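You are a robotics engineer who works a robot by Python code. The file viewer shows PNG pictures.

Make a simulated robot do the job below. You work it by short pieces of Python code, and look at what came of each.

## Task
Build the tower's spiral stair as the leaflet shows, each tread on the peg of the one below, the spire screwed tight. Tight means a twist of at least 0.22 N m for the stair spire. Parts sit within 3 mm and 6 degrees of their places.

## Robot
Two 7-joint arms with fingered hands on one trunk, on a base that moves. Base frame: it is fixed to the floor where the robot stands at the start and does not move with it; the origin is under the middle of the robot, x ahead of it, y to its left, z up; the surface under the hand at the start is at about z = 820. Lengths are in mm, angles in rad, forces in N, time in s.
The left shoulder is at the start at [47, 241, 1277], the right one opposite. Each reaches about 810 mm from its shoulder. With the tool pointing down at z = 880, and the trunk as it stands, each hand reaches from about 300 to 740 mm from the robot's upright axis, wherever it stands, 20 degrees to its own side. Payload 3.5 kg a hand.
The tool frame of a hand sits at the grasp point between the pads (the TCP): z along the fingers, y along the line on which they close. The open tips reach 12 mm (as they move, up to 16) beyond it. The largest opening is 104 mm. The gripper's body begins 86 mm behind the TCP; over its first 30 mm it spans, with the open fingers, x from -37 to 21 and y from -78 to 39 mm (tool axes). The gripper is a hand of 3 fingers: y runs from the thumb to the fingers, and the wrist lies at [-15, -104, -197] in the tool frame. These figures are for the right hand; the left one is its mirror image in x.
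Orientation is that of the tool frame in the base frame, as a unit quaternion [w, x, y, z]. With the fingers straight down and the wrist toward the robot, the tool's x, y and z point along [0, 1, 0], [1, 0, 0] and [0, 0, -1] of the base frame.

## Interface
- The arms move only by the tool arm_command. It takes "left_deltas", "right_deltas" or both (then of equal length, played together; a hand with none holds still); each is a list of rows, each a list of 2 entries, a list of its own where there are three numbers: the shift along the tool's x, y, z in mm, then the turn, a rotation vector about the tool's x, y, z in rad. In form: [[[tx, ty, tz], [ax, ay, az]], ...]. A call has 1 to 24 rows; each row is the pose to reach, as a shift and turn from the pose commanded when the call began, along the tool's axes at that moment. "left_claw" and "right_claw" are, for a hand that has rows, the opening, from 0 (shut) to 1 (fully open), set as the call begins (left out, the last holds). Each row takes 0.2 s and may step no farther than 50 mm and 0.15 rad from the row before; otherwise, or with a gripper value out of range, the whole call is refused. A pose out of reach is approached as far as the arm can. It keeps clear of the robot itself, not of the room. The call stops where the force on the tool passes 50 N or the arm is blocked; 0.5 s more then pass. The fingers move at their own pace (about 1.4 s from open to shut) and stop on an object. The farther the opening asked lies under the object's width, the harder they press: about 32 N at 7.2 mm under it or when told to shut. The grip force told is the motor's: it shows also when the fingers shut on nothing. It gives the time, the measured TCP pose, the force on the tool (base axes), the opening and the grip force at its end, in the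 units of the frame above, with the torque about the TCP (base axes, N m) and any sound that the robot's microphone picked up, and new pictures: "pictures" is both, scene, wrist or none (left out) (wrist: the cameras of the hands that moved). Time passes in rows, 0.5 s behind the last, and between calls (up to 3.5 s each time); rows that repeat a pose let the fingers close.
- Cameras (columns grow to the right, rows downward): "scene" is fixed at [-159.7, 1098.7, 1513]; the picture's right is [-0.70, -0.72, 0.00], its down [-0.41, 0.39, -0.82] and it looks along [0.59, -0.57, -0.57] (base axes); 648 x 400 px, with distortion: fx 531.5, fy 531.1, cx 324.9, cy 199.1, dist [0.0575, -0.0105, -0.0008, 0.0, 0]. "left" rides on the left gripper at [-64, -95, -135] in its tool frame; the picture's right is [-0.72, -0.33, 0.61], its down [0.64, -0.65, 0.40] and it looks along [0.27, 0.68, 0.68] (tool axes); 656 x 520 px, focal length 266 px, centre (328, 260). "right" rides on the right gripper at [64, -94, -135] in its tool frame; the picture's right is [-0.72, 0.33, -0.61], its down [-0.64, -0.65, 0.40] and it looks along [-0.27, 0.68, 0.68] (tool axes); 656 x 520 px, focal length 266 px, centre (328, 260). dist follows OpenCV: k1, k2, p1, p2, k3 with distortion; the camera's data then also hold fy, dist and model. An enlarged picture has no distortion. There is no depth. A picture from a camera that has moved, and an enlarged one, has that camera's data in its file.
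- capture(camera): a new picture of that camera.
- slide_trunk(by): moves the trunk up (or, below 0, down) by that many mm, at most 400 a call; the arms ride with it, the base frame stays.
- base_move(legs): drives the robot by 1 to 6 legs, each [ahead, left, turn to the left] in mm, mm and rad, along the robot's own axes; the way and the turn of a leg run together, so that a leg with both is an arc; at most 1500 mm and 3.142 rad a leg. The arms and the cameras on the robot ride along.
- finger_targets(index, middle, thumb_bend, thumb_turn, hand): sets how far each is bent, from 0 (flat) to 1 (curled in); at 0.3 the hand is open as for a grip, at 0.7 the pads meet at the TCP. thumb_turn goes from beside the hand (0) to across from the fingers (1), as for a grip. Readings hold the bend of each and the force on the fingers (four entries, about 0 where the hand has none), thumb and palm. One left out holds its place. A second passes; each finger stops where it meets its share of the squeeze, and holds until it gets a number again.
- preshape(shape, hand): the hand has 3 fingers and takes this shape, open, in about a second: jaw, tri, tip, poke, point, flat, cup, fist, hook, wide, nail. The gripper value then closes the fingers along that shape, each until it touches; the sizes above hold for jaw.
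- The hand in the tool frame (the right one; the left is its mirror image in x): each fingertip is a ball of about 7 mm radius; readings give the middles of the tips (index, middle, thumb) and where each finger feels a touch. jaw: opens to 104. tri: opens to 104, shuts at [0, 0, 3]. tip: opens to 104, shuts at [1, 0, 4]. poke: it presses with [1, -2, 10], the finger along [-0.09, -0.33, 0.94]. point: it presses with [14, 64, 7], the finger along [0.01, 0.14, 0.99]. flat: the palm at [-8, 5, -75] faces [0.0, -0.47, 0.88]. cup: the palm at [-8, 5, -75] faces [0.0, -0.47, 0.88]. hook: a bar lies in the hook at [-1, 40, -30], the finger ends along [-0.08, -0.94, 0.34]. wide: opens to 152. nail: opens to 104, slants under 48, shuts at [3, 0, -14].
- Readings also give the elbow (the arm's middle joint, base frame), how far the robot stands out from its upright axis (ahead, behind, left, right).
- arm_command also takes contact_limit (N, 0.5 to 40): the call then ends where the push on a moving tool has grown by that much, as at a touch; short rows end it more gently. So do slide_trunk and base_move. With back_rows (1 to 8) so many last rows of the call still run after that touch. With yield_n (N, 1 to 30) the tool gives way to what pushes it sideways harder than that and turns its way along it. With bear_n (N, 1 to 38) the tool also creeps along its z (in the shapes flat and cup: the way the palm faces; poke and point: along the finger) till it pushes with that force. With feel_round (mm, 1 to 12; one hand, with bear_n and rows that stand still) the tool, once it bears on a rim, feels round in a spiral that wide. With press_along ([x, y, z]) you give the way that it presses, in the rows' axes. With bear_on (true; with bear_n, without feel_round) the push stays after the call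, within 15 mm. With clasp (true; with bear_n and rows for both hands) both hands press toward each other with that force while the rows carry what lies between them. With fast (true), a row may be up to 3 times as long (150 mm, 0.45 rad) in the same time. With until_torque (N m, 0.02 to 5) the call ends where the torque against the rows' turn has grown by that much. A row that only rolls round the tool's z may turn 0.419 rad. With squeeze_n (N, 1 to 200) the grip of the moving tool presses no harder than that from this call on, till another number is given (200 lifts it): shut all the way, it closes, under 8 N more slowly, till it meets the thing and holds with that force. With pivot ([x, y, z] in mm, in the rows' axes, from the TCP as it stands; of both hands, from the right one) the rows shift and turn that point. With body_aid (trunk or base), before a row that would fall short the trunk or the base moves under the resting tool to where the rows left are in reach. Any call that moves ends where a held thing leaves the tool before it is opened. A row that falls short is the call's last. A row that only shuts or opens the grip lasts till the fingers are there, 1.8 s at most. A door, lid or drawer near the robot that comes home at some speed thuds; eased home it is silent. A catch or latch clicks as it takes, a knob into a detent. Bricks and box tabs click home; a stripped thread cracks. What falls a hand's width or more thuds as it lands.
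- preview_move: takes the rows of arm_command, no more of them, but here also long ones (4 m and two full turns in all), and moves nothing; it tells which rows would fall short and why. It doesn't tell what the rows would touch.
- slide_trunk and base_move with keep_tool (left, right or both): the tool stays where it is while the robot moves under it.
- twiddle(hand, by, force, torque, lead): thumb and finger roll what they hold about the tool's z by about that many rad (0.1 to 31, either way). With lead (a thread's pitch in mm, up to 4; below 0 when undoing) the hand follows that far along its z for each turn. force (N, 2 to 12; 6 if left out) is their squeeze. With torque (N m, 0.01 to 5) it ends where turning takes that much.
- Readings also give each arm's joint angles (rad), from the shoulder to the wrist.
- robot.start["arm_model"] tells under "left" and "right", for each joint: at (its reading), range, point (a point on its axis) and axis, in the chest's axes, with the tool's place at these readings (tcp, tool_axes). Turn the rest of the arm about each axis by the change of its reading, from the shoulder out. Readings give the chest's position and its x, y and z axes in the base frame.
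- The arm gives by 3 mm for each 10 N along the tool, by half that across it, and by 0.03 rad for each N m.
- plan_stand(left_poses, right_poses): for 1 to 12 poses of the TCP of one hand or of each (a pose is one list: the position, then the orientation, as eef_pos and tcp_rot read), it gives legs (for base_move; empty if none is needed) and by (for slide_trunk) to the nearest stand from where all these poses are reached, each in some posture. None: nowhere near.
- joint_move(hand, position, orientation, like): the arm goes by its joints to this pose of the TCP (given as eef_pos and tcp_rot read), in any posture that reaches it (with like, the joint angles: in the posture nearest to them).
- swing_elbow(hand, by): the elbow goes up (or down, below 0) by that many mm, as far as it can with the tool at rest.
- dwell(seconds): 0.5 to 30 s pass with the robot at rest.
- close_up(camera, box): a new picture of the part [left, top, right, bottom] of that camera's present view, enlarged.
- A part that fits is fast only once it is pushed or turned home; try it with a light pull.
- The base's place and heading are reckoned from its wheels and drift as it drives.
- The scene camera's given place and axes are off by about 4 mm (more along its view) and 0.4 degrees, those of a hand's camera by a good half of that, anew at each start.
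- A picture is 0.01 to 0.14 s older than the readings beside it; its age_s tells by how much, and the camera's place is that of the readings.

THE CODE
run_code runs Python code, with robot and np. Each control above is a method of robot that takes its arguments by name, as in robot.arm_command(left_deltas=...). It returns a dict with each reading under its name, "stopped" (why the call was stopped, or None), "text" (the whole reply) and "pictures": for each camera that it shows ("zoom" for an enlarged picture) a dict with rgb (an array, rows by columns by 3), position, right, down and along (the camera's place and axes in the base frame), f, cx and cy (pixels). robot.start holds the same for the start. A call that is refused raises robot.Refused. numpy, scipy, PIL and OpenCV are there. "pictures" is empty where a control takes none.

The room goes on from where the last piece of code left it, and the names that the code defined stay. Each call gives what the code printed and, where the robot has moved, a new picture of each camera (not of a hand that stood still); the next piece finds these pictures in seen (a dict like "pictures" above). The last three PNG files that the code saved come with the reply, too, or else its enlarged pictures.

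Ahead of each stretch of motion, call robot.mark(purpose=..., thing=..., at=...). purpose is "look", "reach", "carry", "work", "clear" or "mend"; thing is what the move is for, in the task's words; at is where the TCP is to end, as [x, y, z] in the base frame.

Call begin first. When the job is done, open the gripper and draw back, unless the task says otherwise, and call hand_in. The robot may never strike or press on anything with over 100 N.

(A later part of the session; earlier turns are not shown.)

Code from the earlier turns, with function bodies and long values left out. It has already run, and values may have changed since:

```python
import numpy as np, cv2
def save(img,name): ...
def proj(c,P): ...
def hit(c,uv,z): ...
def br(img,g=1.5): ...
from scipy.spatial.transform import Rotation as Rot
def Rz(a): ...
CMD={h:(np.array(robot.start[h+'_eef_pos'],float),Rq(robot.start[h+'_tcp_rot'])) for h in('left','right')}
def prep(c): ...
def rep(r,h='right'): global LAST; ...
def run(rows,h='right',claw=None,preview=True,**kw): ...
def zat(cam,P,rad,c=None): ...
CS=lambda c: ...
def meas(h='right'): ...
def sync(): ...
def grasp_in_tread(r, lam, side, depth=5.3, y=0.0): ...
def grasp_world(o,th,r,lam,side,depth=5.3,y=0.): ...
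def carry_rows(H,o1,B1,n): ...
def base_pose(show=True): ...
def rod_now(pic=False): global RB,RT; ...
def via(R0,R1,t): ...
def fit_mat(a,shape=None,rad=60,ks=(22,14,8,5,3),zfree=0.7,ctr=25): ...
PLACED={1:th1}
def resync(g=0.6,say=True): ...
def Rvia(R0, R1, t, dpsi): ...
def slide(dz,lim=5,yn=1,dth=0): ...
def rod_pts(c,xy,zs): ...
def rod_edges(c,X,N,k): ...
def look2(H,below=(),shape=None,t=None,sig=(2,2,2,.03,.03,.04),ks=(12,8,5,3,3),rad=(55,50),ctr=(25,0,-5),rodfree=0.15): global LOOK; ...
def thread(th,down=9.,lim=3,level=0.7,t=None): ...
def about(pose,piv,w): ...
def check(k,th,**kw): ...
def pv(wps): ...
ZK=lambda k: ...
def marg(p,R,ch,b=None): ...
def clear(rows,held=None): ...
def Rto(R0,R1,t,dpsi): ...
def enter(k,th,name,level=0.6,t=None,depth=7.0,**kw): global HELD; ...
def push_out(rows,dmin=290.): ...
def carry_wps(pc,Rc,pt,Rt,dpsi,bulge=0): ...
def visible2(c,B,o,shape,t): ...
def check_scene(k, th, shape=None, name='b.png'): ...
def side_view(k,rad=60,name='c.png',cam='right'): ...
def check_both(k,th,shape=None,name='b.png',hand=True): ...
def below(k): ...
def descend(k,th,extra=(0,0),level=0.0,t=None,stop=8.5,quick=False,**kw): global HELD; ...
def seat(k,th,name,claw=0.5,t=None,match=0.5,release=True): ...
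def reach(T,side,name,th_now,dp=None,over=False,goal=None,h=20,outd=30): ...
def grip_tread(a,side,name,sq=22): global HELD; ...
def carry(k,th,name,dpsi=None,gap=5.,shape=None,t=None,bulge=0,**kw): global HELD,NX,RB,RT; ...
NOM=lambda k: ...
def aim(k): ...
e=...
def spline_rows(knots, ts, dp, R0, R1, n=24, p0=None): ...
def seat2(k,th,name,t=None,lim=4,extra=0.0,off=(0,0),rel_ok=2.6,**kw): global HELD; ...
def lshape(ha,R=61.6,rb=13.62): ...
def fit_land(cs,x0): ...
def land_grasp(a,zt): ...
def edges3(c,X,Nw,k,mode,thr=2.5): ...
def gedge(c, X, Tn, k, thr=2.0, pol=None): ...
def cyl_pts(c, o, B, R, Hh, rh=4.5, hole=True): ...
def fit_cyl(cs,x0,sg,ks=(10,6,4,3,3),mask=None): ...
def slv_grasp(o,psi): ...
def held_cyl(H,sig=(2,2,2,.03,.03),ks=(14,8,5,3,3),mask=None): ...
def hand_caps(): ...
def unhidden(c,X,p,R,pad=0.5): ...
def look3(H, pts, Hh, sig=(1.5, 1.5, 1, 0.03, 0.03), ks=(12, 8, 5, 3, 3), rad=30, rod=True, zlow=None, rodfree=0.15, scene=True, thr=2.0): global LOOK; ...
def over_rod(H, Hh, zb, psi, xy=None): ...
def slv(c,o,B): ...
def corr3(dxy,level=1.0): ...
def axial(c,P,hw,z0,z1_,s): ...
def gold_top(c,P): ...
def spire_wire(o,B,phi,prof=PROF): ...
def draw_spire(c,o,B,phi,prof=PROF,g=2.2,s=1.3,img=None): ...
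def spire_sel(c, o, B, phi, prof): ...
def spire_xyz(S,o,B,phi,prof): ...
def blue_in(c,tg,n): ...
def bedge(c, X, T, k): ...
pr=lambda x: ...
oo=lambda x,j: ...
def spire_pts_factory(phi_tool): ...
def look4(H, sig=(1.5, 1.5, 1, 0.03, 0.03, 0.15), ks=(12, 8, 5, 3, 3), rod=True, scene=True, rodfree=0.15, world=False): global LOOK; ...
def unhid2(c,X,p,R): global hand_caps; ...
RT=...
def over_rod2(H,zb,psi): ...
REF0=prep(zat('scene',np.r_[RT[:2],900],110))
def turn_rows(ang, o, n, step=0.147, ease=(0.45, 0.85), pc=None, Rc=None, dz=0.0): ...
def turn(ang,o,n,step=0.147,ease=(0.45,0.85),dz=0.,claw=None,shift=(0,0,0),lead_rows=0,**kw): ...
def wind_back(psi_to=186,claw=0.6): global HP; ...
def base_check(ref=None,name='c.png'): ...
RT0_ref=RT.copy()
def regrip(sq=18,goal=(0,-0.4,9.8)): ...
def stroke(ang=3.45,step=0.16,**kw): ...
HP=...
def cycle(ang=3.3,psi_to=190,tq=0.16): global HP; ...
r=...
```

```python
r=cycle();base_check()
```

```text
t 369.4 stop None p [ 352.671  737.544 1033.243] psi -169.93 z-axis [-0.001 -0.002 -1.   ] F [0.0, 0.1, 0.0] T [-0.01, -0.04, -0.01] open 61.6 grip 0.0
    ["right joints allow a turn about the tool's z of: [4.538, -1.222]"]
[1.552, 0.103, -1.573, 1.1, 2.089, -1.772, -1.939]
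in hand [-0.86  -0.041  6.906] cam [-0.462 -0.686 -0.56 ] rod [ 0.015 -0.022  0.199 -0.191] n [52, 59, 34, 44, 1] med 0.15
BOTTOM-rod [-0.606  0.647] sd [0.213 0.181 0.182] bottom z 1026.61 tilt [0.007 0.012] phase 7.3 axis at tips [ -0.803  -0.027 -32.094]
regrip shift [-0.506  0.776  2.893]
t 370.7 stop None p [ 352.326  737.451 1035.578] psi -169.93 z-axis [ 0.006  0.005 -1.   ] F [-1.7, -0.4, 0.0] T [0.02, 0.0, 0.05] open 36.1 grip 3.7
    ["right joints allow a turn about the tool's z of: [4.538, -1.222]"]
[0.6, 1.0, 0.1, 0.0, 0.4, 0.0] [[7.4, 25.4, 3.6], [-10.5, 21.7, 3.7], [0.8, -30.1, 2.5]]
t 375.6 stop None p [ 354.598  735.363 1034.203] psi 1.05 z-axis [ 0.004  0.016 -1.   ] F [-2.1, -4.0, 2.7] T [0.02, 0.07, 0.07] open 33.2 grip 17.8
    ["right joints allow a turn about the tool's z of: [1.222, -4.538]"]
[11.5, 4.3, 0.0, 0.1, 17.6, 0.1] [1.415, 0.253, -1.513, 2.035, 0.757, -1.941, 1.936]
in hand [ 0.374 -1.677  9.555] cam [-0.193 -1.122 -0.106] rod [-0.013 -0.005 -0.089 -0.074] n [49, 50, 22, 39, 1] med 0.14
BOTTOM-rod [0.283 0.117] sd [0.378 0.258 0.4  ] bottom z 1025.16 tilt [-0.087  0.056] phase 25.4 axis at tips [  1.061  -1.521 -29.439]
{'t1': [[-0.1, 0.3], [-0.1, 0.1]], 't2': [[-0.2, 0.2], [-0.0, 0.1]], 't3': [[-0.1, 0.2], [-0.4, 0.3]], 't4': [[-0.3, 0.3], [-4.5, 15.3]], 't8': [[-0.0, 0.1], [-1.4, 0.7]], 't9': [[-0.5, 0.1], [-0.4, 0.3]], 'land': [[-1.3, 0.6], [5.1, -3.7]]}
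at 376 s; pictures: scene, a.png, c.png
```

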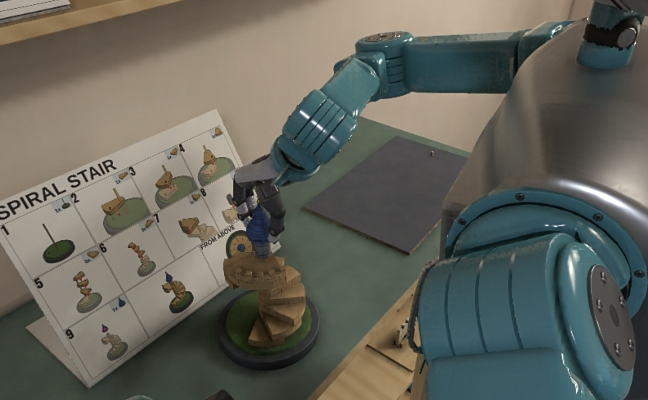

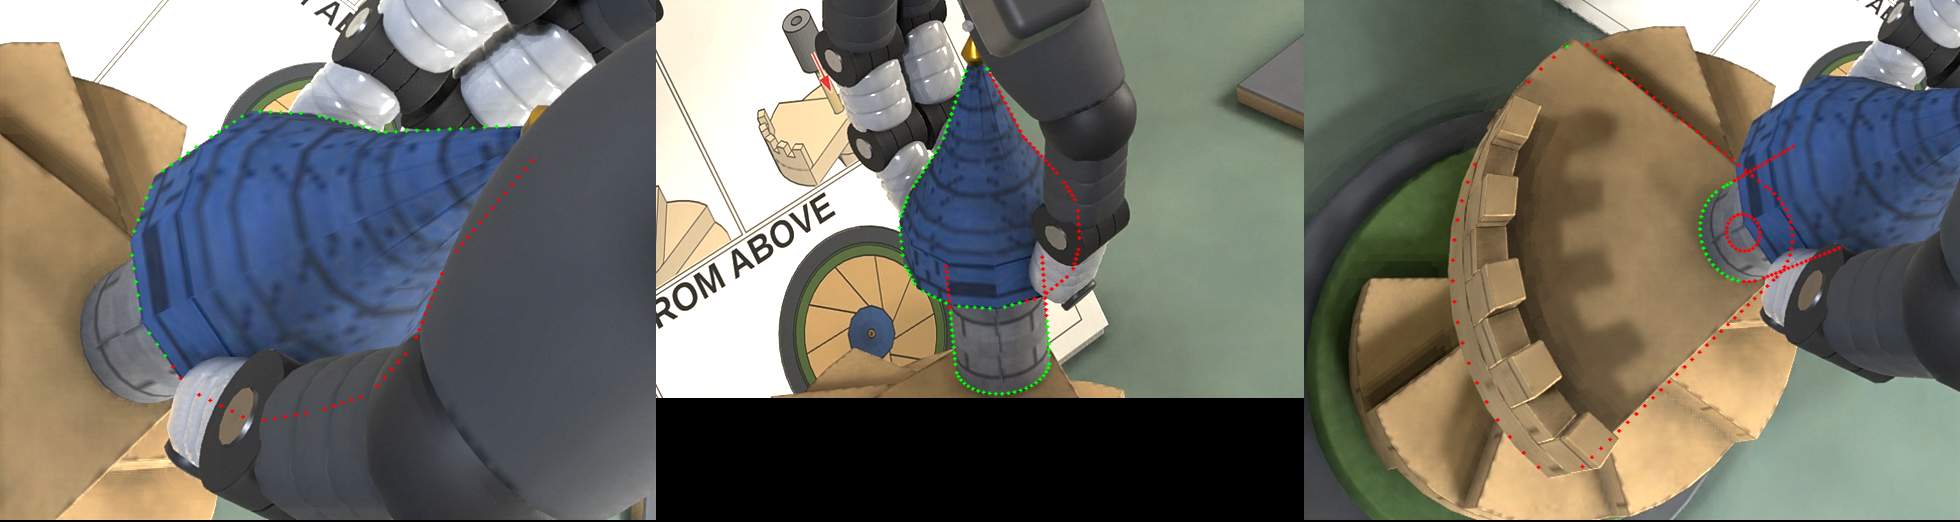

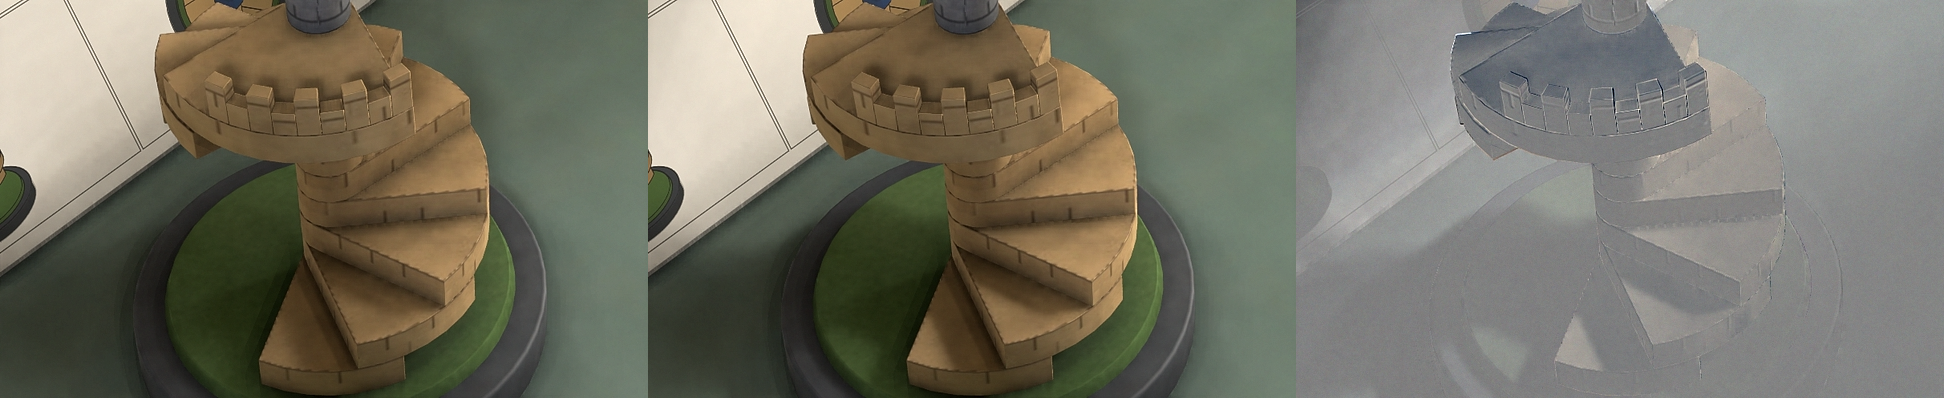

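```python
r=cycle();base_check()
```

```text
t 380.1 stop None p [ 353.374  735.569 1032.298] psi -170.05 z-axis [-0.003  0.003 -1.   ] F [0.5, 0.7, 0.2] T [-0.01, -0.02, 0.01] open 61.7 grip 0.0
    ["right joints allow a turn about the tool's z of: [4.363, -1.222]"]
[1.527, 0.112, -1.531, 1.105, 2.053, -1.791, -1.929]
in hand [-2.944  0.686  7.095] cam [ 0.146 -0.589 -1.118] rod [-0.01  -0.013 -0.059 -0.076] n [49, 61, 30, 42, 0] med 0.13
BOTTOM-rod [-0.888  0.846] sd [0.204 0.171 0.183] bottom z 1026.22 tilt [0.002 0.046] phase 24.9 axis at tips [ -3.052   0.762 -31.904]
{'t1': [[-0.1, 0.3], [-0.1, 0.1]], 't2': [[-0.2, 0.3], [-0.1, 0.1]], 't3': [[-0.1, 0.2], [-0.4, 0.3]], 't4': [[-0.4, 0.3], [-4.8, 16.0]], 't8': [[0.1, -0.0], [-1.4, 0.7]], 't9': [[-0.5, 0.1], [-0.4, 0.3]], 'land': [[-1.3, 0.6], [11.3, -8.1]]}
at 380 s; pictures: scene, right, a.png, c.png
```

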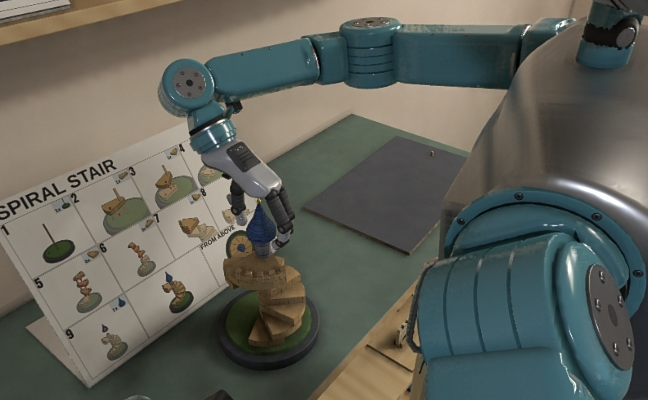

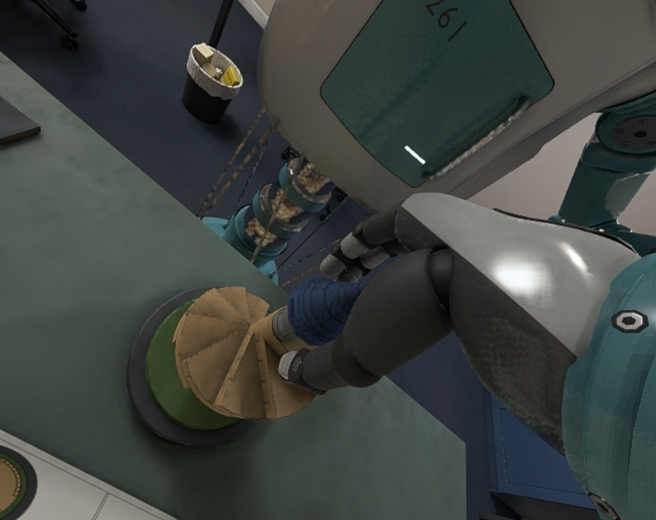

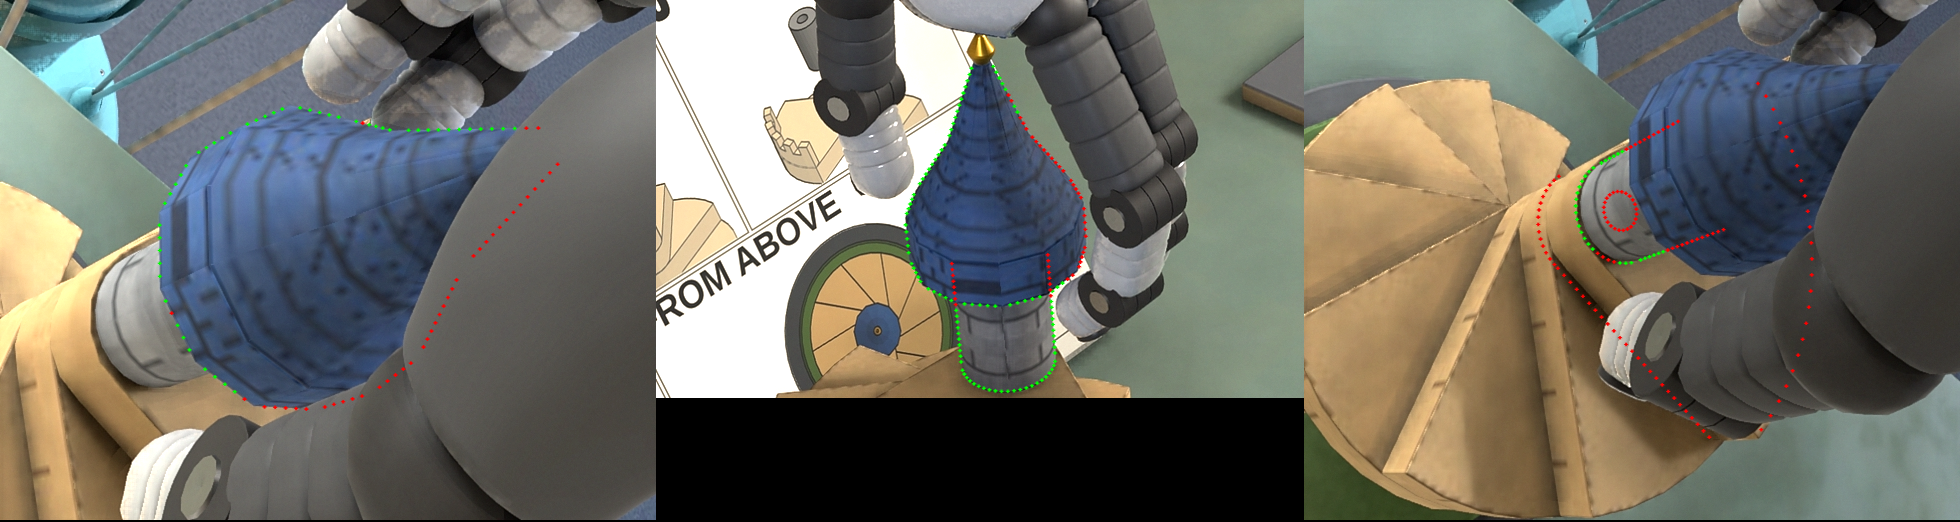

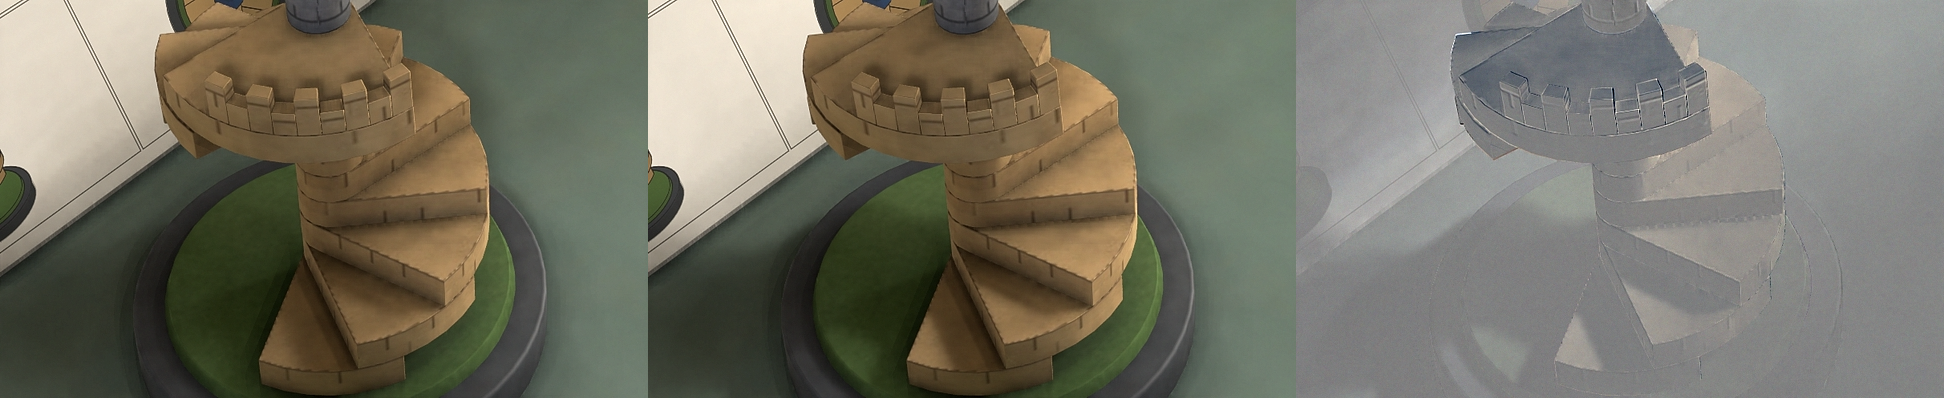

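```python
regrip()
r=stroke(3.3,bear_n=3,yield_n=2.5,until_torque=0.16)
if r: HP=look4((np.array([-0.3,-0.8,9.6]),HP[1]),sig=(1.5,1.5,1,.02,.02,.15));base_check()
```

```text
regrip shift [-1.593  2.723  2.712]
t 381.3 stop None p [ 352.283  738.839 1036.427] psi -170.49 z-axis [ 0.001 -0.001 -1.   ] F [0.3, -0.3, 0.3] T [-0.01, 0.0, 0.02] open 37.4 grip 5.7
    ["right joints allow a turn about the tool's z of: [4.538, -1.222]"]
[0.4, 1.3, 0.1, 0.1, 1.3, 0.0] [[6.1, 26.4, 5.1], [-10.6, 23.9, 3.9], [0.6, -28.0, 2.6]]
t 386.2 stop None p [ 352.634  736.362 1032.758] psi 1.05 z-axis [ 0.011  0.008 -1.   ] F [-3.1, -3.6, 3.0] T [0.03, 0.01, 0.06] open 33.7 grip 17.8
    ["right joints allow a turn about the tool's z of: [1.047, -4.538]"]
[11.4, 5.0, 0.0, 0.0, 17.7, 0.0] [1.354, 0.241, -1.464, 2.032, 0.7, -1.991, 1.888]
in hand [ 0.296 -1.486  8.533] cam [ 0.053 -2.68  -6.07 ] rod [-0.028  0.018 -0.488  0.121] n [47, 49, 0, 19, 0, 37, 0] med 0.14
BOTTOM-rod [-4.897  3.52 ] sd [0.487 0.328 0.486] bottom z 1029.16 tilt [ 0.508 -0.514] phase 17.7 axis at tips [  0.332  -0.778 -30.461]
{'t1': [[-0.1, 0.4], [-0.1, 0.1]], 't2': [[-0.2, 0.2], [-0.1, 0.2]], 't3': [[-0.1, 0.3], [-0.4, 0.3]], 't4': [[-0.4, 0.4], [-4.2, 15.5]], 't8': [[0.1, -0.1], [-1.1, 0.6]], 't9': [[-0.4, 0.0], [0.1, 0.2]], 'land': [[-0.5, 0.1], [3.5, -2.0]]}
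at 386 s; pictures: scene, right, a.png, c.png
```

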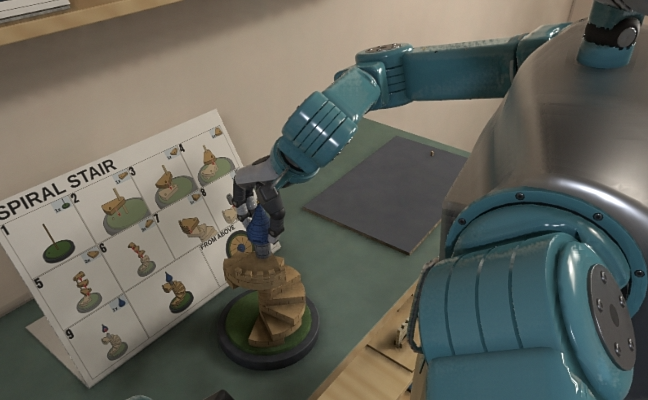

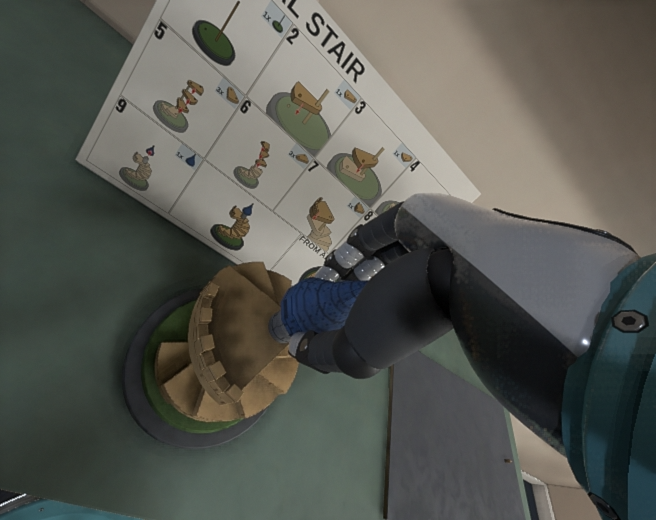

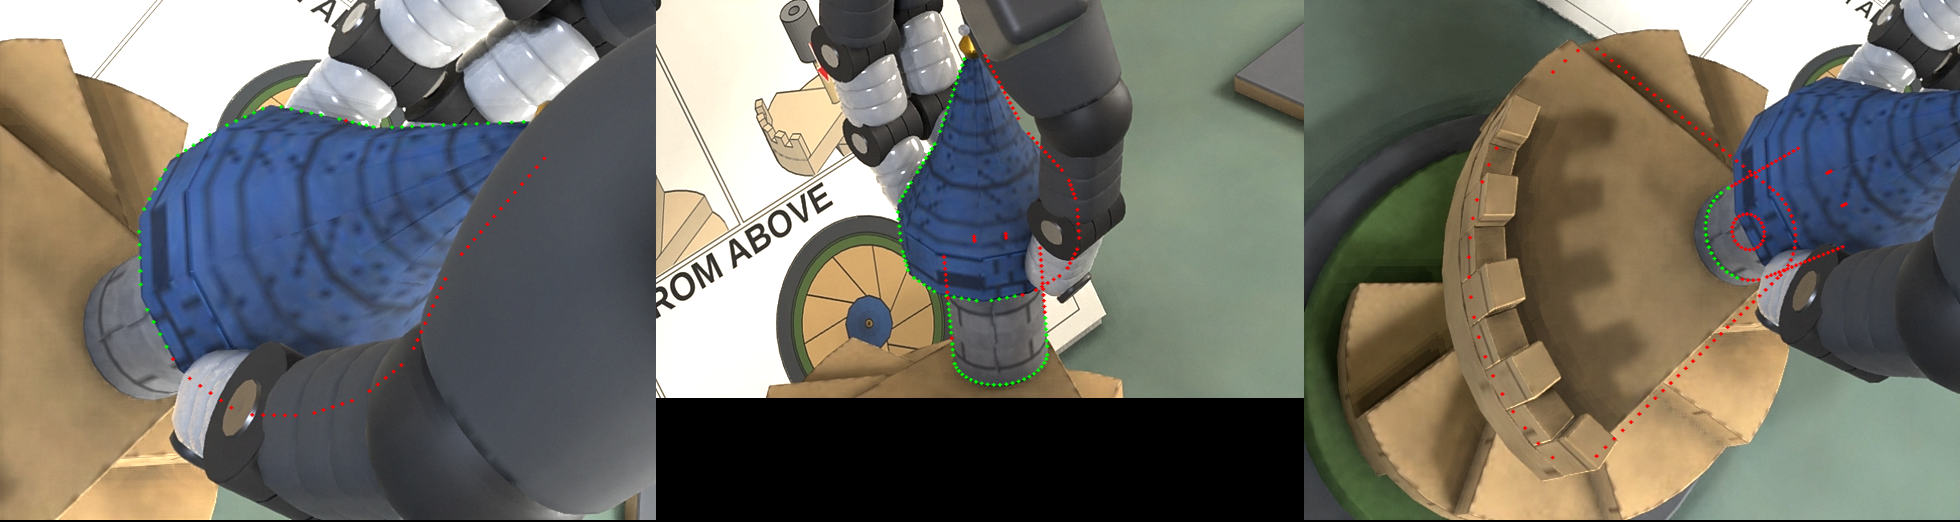

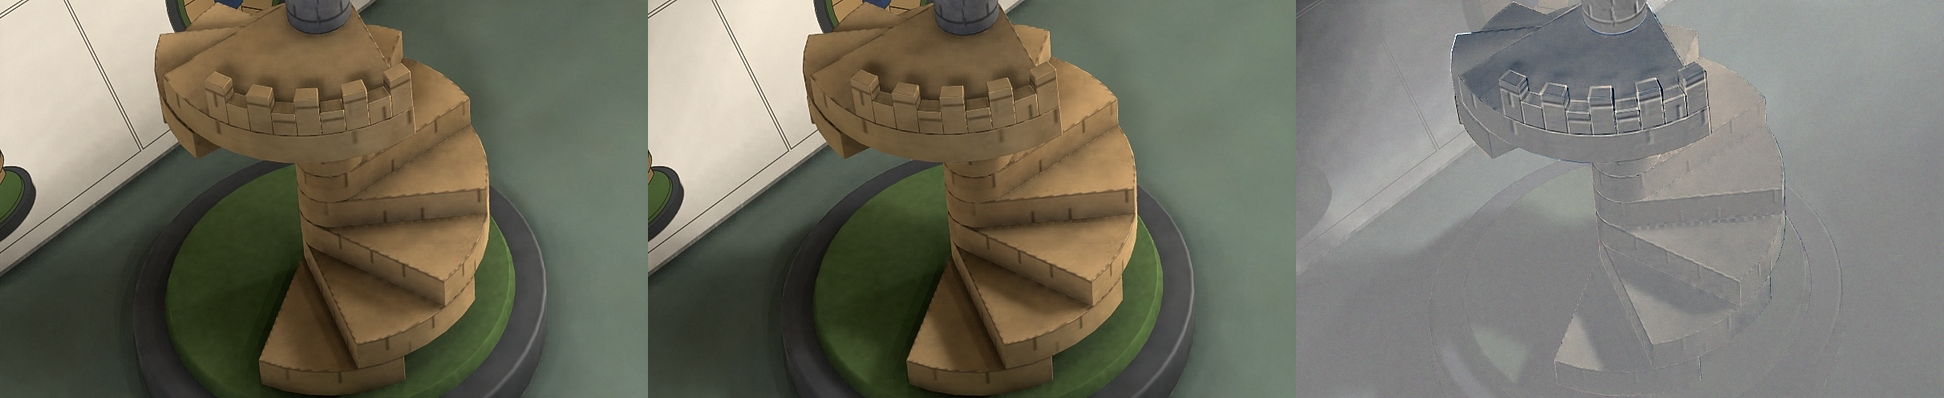

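```python
pm,Rm=meas();LOOK['pt'],LOOK['Rt']=pm,Rm;LOOK['o']=np.r_[RT[:2],1025.2];SLV_TOP=1024.4
r=wind_back(190)
if r and not r['stopped'] and np.linalg.norm(HP[0]-[0,-0.4,9.6])<5 and np.linalg.norm(LOOK['err'])<2:
    regrip(sq=26,goal=(-0.5,-0.5,9.6))
    r=stroke(1.9,step=0.085,bear_n=8,yield_n=3,until_torque=0.17);print(r['text'][:300]);base_check()
```

```text
t 390.7 stop None p [ 353.345  736.853 1031.542] psi -170.07 z-axis [ 0.002  0.001 -1.   ] F [-1.0, -0.3, 0.2] T [-0.04, 0.03, 0.01] open 61.9 grip 0.2
    ["right joints allow a turn about the tool's z of: [4.363, -1.222]"]
[1.501, 0.106, -1.491, 1.101, 2.012, -1.81, -1.92]
in hand [-1.568  0.722  7.531] cam [ 0.3   -0.809 -1.334] rod [-0.004 -0.02  -0.024 -0.152] n [52, 65, 30, 40, 0] med 0.14
BOTTOM-rod [-0.868  0.863] sd [0.188 0.176 0.154] bottom z 1025.53 tilt [0.052 0.012] phase 17.6 axis at tips [ -1.618   0.63  -31.469]
regrip shift [-1.378  0.849  2.07 ]
t 391.9 stop None p [ 351.395  737.181 1035.446] psi -170.25 z-axis [ 0.004  0.002 -1.   ] F [-2.3, 0.3, -0.4] T [0.0, -0.01, 0.02] open 35.1 grip 13.7
    ["right joints allow a turn about the tool's z of: [4.538, -1.222]"]
[1.2, 1.6, 0.0, 0.1, 1.5, 0.1] [[5.9, 24.9, 4.1], [-12.4, 23.4, 4.9], [-0.8, -28.9, 3.0]]
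t 397.0 stop None p [ 351.715  738.014 1032.264] psi 81.15 z-axis [ 0.006  0.004 -1.   ] F [1.4, -1.9, 7.5] T [0.02, 0.01, 0.0] open 32.1 grip 26.2
    ["right joints allow a turn about the tool's z of: [2.443, -3.142]"]
[16.6, 8.9, 0.1, 0.1, 25.6, 0.0] [1.415, 0.616, -1.471, 2.018, 1.162, -1.005, 0.365]
clock: 397.0
left_eef_pos: [119.6, 1102.6, 1050.6]
left_tcp_rot: [0.001, 0.58, 0.815, 0.0]
left_wrist_force: [0.5, 0.7, -0.9]
left_ft_torque: [0.0, -0.01, -0.01]
left_opening: 103.7
left_gripper_force: 0.0
left_shape: jaw
left_bend: [0.3, 0.3, 0.3, 0.97]
left_finger forces: [0.0, 0.0, 0.1, 0.1, 0.0,
{'t1': [[-0.1, 0.4], [-0.1, 0.1]], 't2': [[-0.2, 0.3], [-0.0, 0.2]], 't3': [[-0.1, 0.3], [-0.4, 0.4]], 't4': [[-0.4, 0.4], [-3.9, 15.2]], 't8': [[-0.0, -0.1], [-0.4, 0.2]], 't9': [[0.2, -0.3], [1.2, -0.1]], 'land': [[0.3, -0.3], [2.4, -0.7]]}
at 397 s; pictures: scene, right, a.png, c.png
```

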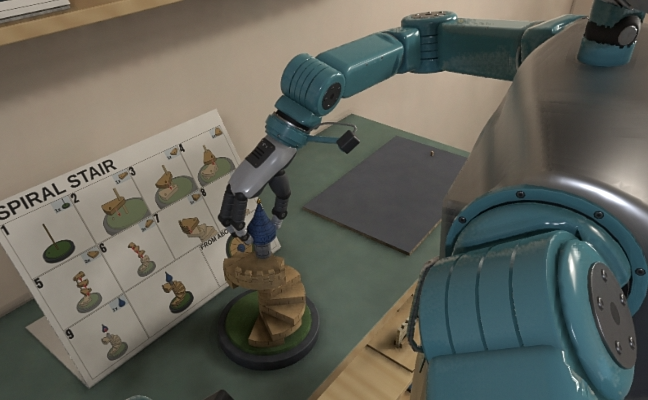

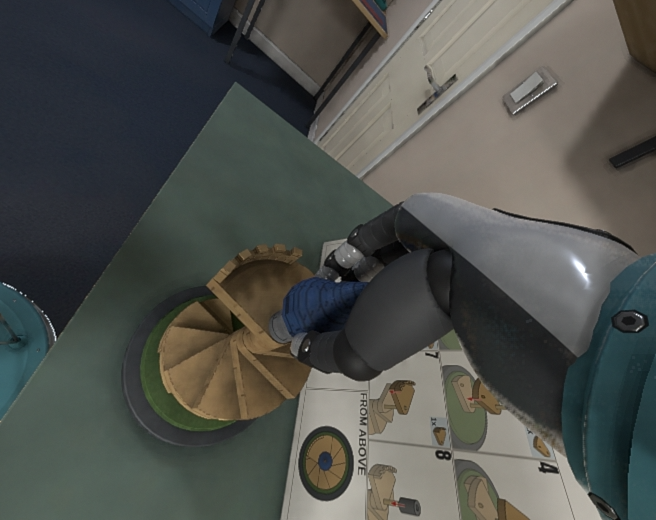

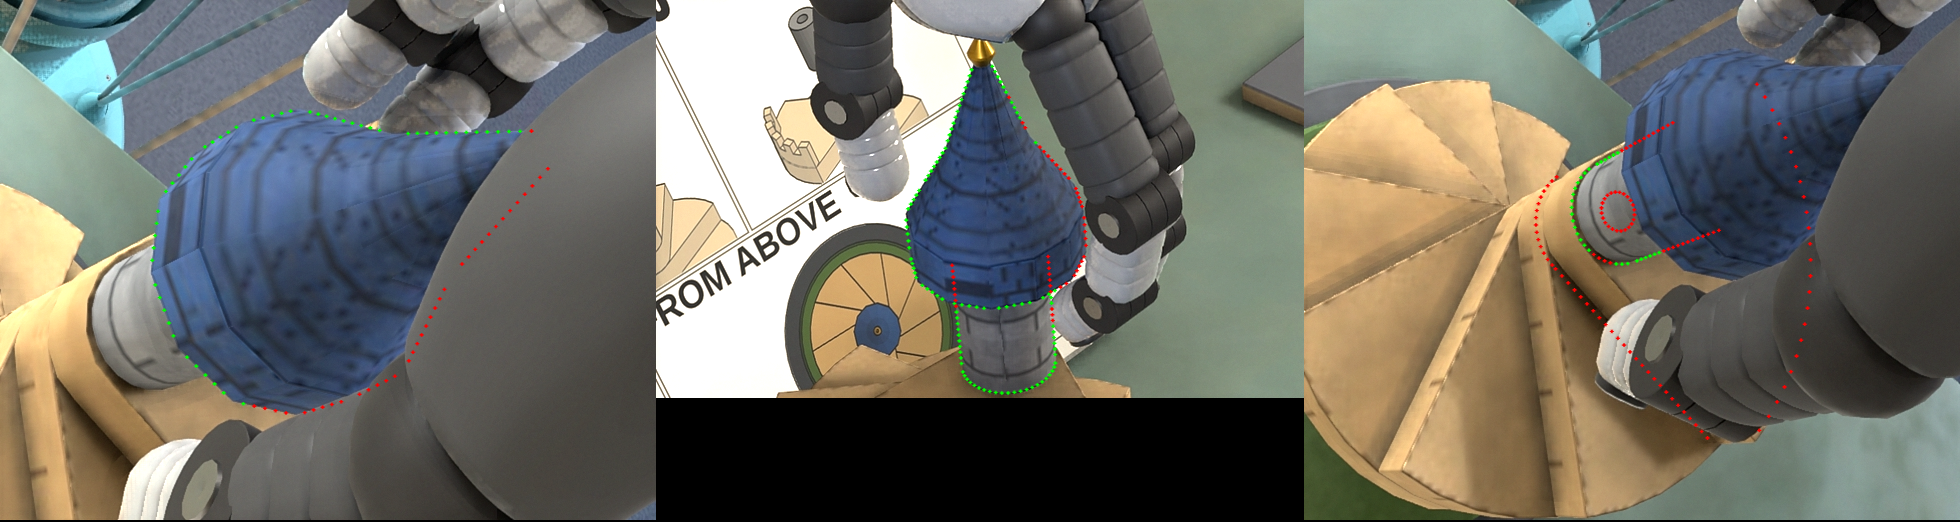

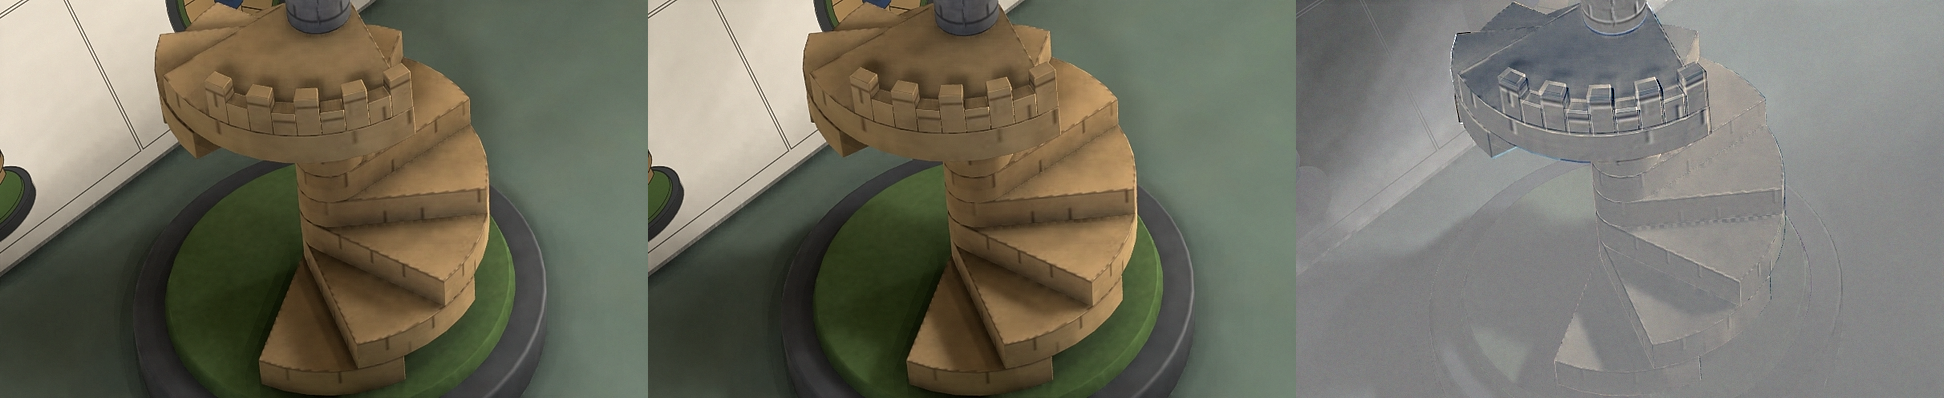

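```python
r=stroke(1.35,step=0.085,bear_n=8,yield_n=3,until_torque=0.17);base_check()
```

```text
t 401.1 stop None p [ 354.785  736.435 1032.182] psi 3.47 z-axis [ 0.012  0.003 -1.   ] F [0.0, -2.1, 9.1] T [0.0, 0.04, 0.03] open 32.0 grip 25.2
    ["right joints allow a turn about the tool's z of: [1.222, -4.538]"]
[17.3, 8.8, 0.0, 0.1, 24.7, 0.0] [1.272, 0.241, -1.4, 2.039, 0.614, -2.012, 1.778]
{'t1': [[-0.1, 0.4], [-0.1, 0.2]], 't2': [[-0.2, 0.3], [-0.1, 0.3]], 't3': [[-0.1, 0.4], [-0.4, 0.4]], 't4': [[-0.4, 0.4], [-4.0, 15.4]], 't8': [[-0.1, -0.1], [0.7, -0.3]], 't9': [[0.5, -0.5], [2.0, -0.5]], 'land': [[1.0, -0.8], [2.2, -0.4]]}
at 401 s; pictures: scene, right, c.png
```

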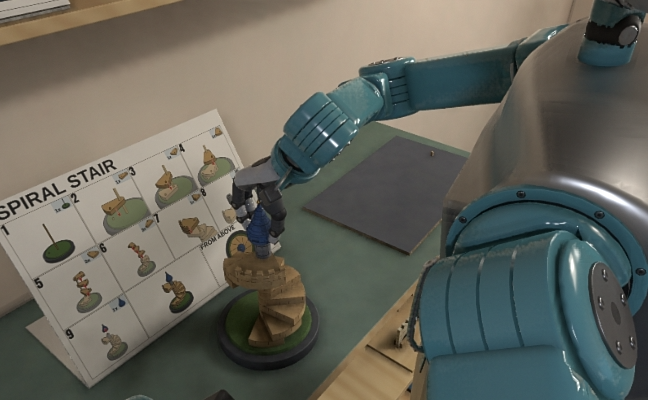

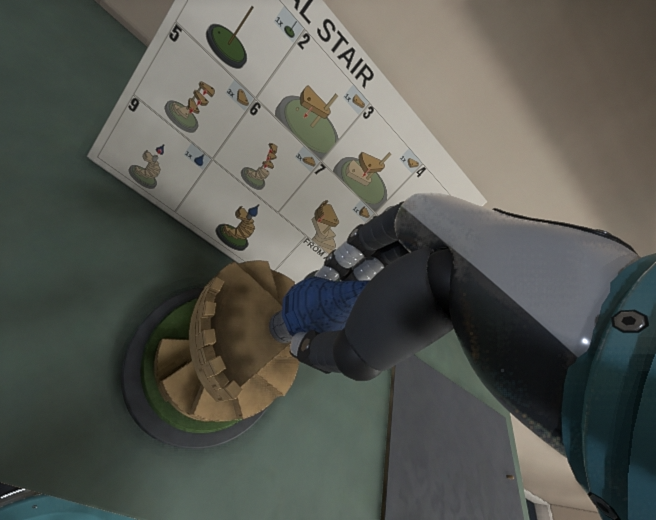

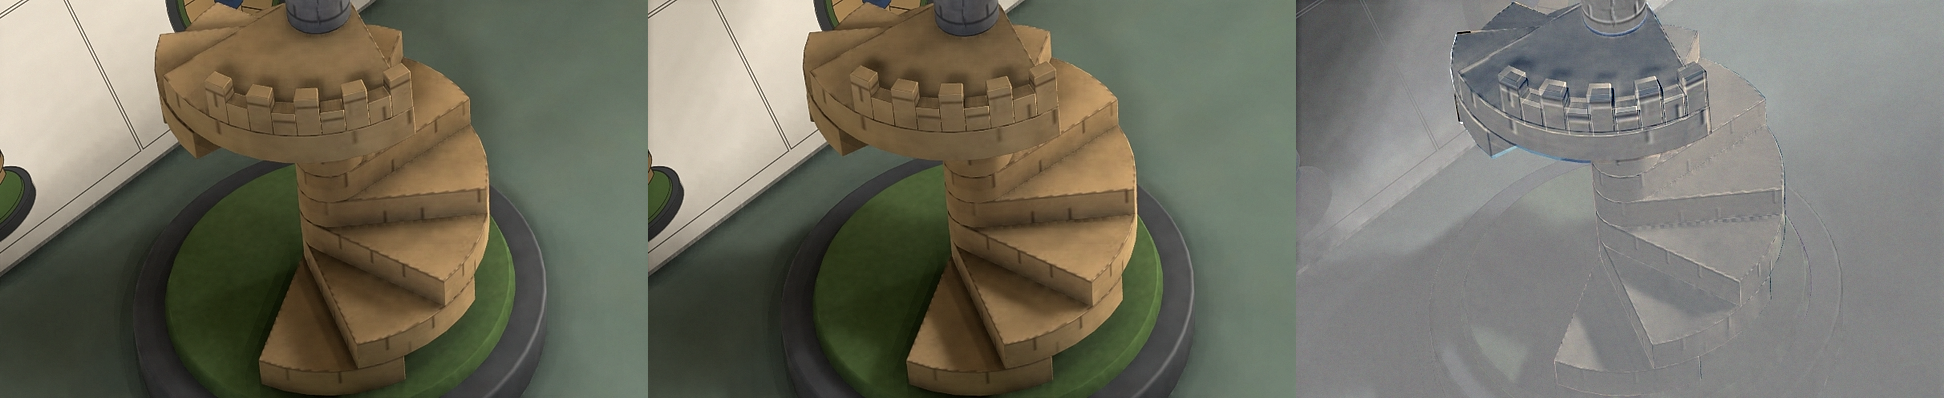

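```python
pm,Rm=meas();LOOK['pt'],LOOK['Rt']=pm,Rm;LOOK['o']=np.r_[RT[:2],1024.6];SLV_TOP=1024.0
LOOK['B']=Rz(-3.25)@LOOK['B']
r=wind_back(188)
if r and not r['stopped'] and np.linalg.norm(HP[0]-[0,-0.4,9.6])<5.5 and np.linalg.norm(LOOK['err'])<2:
    regrip(sq=26,goal=(-0.5,-0.5,9.8))
    r=stroke(1.9,step=0.085,bear_n=8,yield_n=3,until_torque=0.17);base_check()
```

```text
t 405.6 stop None p [ 351.055  736.956 1028.465] psi -171.87 z-axis [ 0.004 -0.001 -1.   ] F [-0.6, 0.7, -1.2] T [0.01, -0.01, 0.0] open 60.8 grip 0.0
    ["right joints allow a turn about the tool's z of: [4.363, -1.396]"]
[1.482, 0.117, -1.461, 1.124, 1.991, -1.803, -1.878]
in hand [-1.465 -0.836  4.292] cam [ 0.304 -0.589 -1.162] rod [-0.028  0.005 -0.423  0.027] n [49, 57, 33, 36, 0] med 0.21
BOTTOM-rod [-1.369  1.162] sd [0.231 0.168 0.181] bottom z 1025.32 tilt [0.029 0.086] phase 13.4 axis at tips [ -1.431  -1.012 -34.707]
at 406 s; pictures: scene, right, a.png
```

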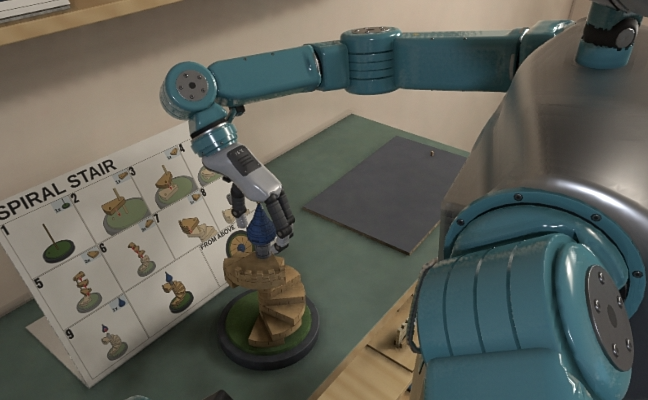

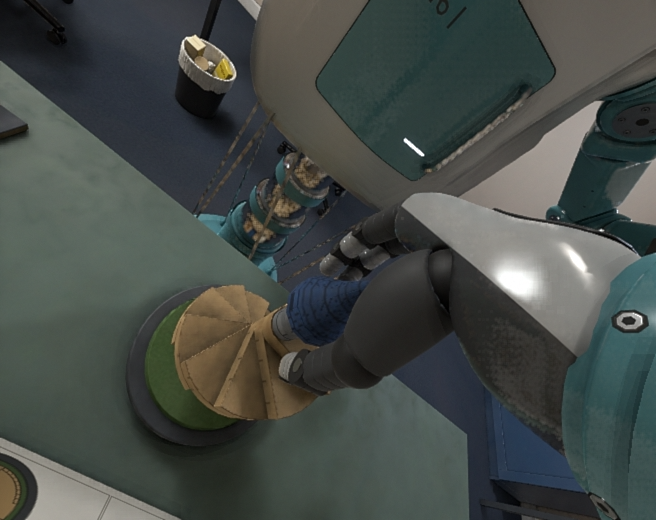

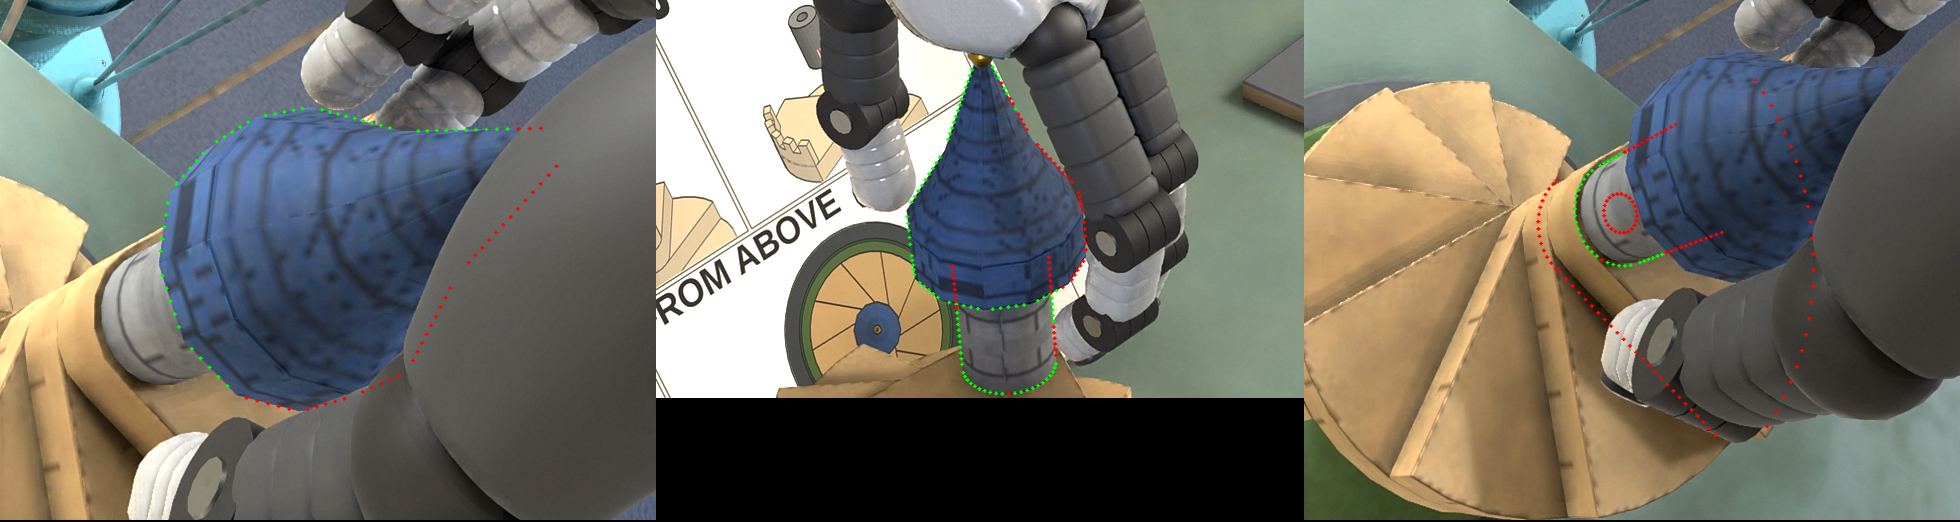

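```python
regrip(sq=26,goal=(-0.5,-0.5,10.0))
r=stroke(1.9,step=0.085,bear_n=8,yield_n=3,until_torque=0.17);base_check()
```

```text
regrip shift [0.207 1.005 5.708]
t 406.8 stop None p [ 352.6    737.035 1033.258] psi -171.97 z-axis [ 0.004 -0.    -1.   ] F [-2.2, 0.1, 0.8] T [-0.02, 0.02, -0.01] open 38.0 grip 9.4
    ["right joints allow a turn about the tool's z of: [4.363, -1.222]"]
[0.4, 1.5, 0.0, 0.1, 1.2, 0.0] [[6.3, 26.5, 4.2], [-10.9, 25.4, 4.1], [-0.1, -27.7, 3.0]]
t 411.9 stop None p [ 353.663  738.378 1032.607] psi 79.47 z-axis [ 0.002  0.007 -1.   ] F [1.3, -3.4, 8.0] T [0.05, -0.01, 0.01] open 31.9 grip 26.0
    ["right joints allow a turn about the tool's z of: [2.443, -3.142]"]
[15.7, 8.0, 0.0, 0.0, 26.2, 0.1] [1.379, 0.614, -1.426, 2.028, 1.133, -1.042, 0.389]
{'t1': [[-0.1, 0.4], [-0.1, 0.2]], 't2': [[-0.3, 0.3], [-0.1, 0.4]], 't3': [[-0.1, 0.4], [-0.4, 0.5]], 't4': [[-0.4, 0.5], [-1.2, 13.6]], 't8': [[-0.0, -0.2], [1.5, -0.7]], 't9': [[1.1, -0.7], [3.0, -0.8]], 'land': [[1.7, -1.3], [2.0, 0.1]]}
at 412 s; pictures: scene, right, c.png
```

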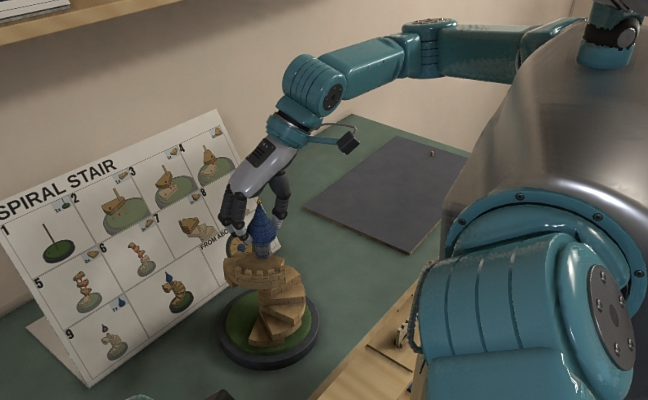

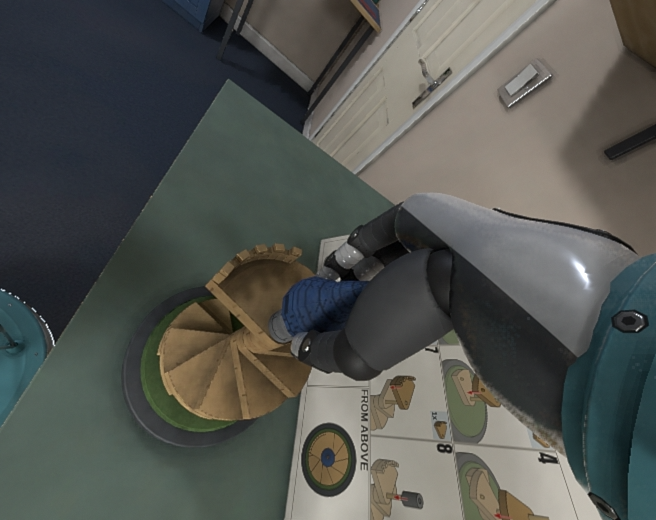

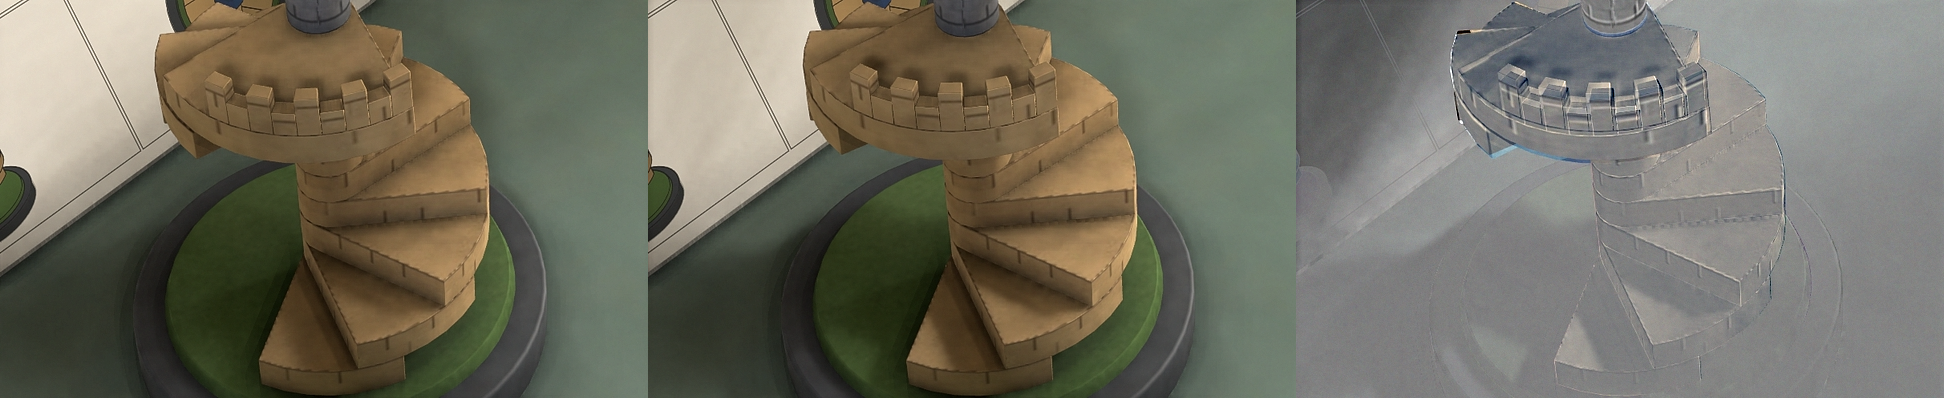

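```python
r=stroke(1.25,step=0.085,bear_n=8,yield_n=3,until_torque=0.17);base_check()
```

```text
t 415.6 stop None p [ 354.682  736.064 1031.364] psi 7.77 z-axis [ 0.008  0.008 -1.   ] F [0.7, -2.8, 8.2] T [0.01, -0.01, 0.11] open 32.1 grip 25.9
    ["right joints allow a turn about the tool's z of: [1.222, -4.538]"]
[18.0, 6.6, 0.0, 0.0, 25.6, 0.1] [1.257, 0.267, -1.379, 2.066, 0.599, -1.974, 1.702]
{'t1': [[-0.0, 0.5], [-0.1, 0.4]], 't2': [[-0.1, 0.5], [-0.1, 0.4]], 't3': [[-0.2, 0.8], [-0.9, 1.0]], 't4': [[-0.8, 1.0], [-4.2, 17.1]], 't8': [[0.2, -0.8], [0.7, -0.4]], 't9': [[1.4, -1.1], [3.6, -0.6]], 'land': [[2.4, -1.6], [2.1, 1.3]]}
at 416 s; pictures: scene, right, c.png
```

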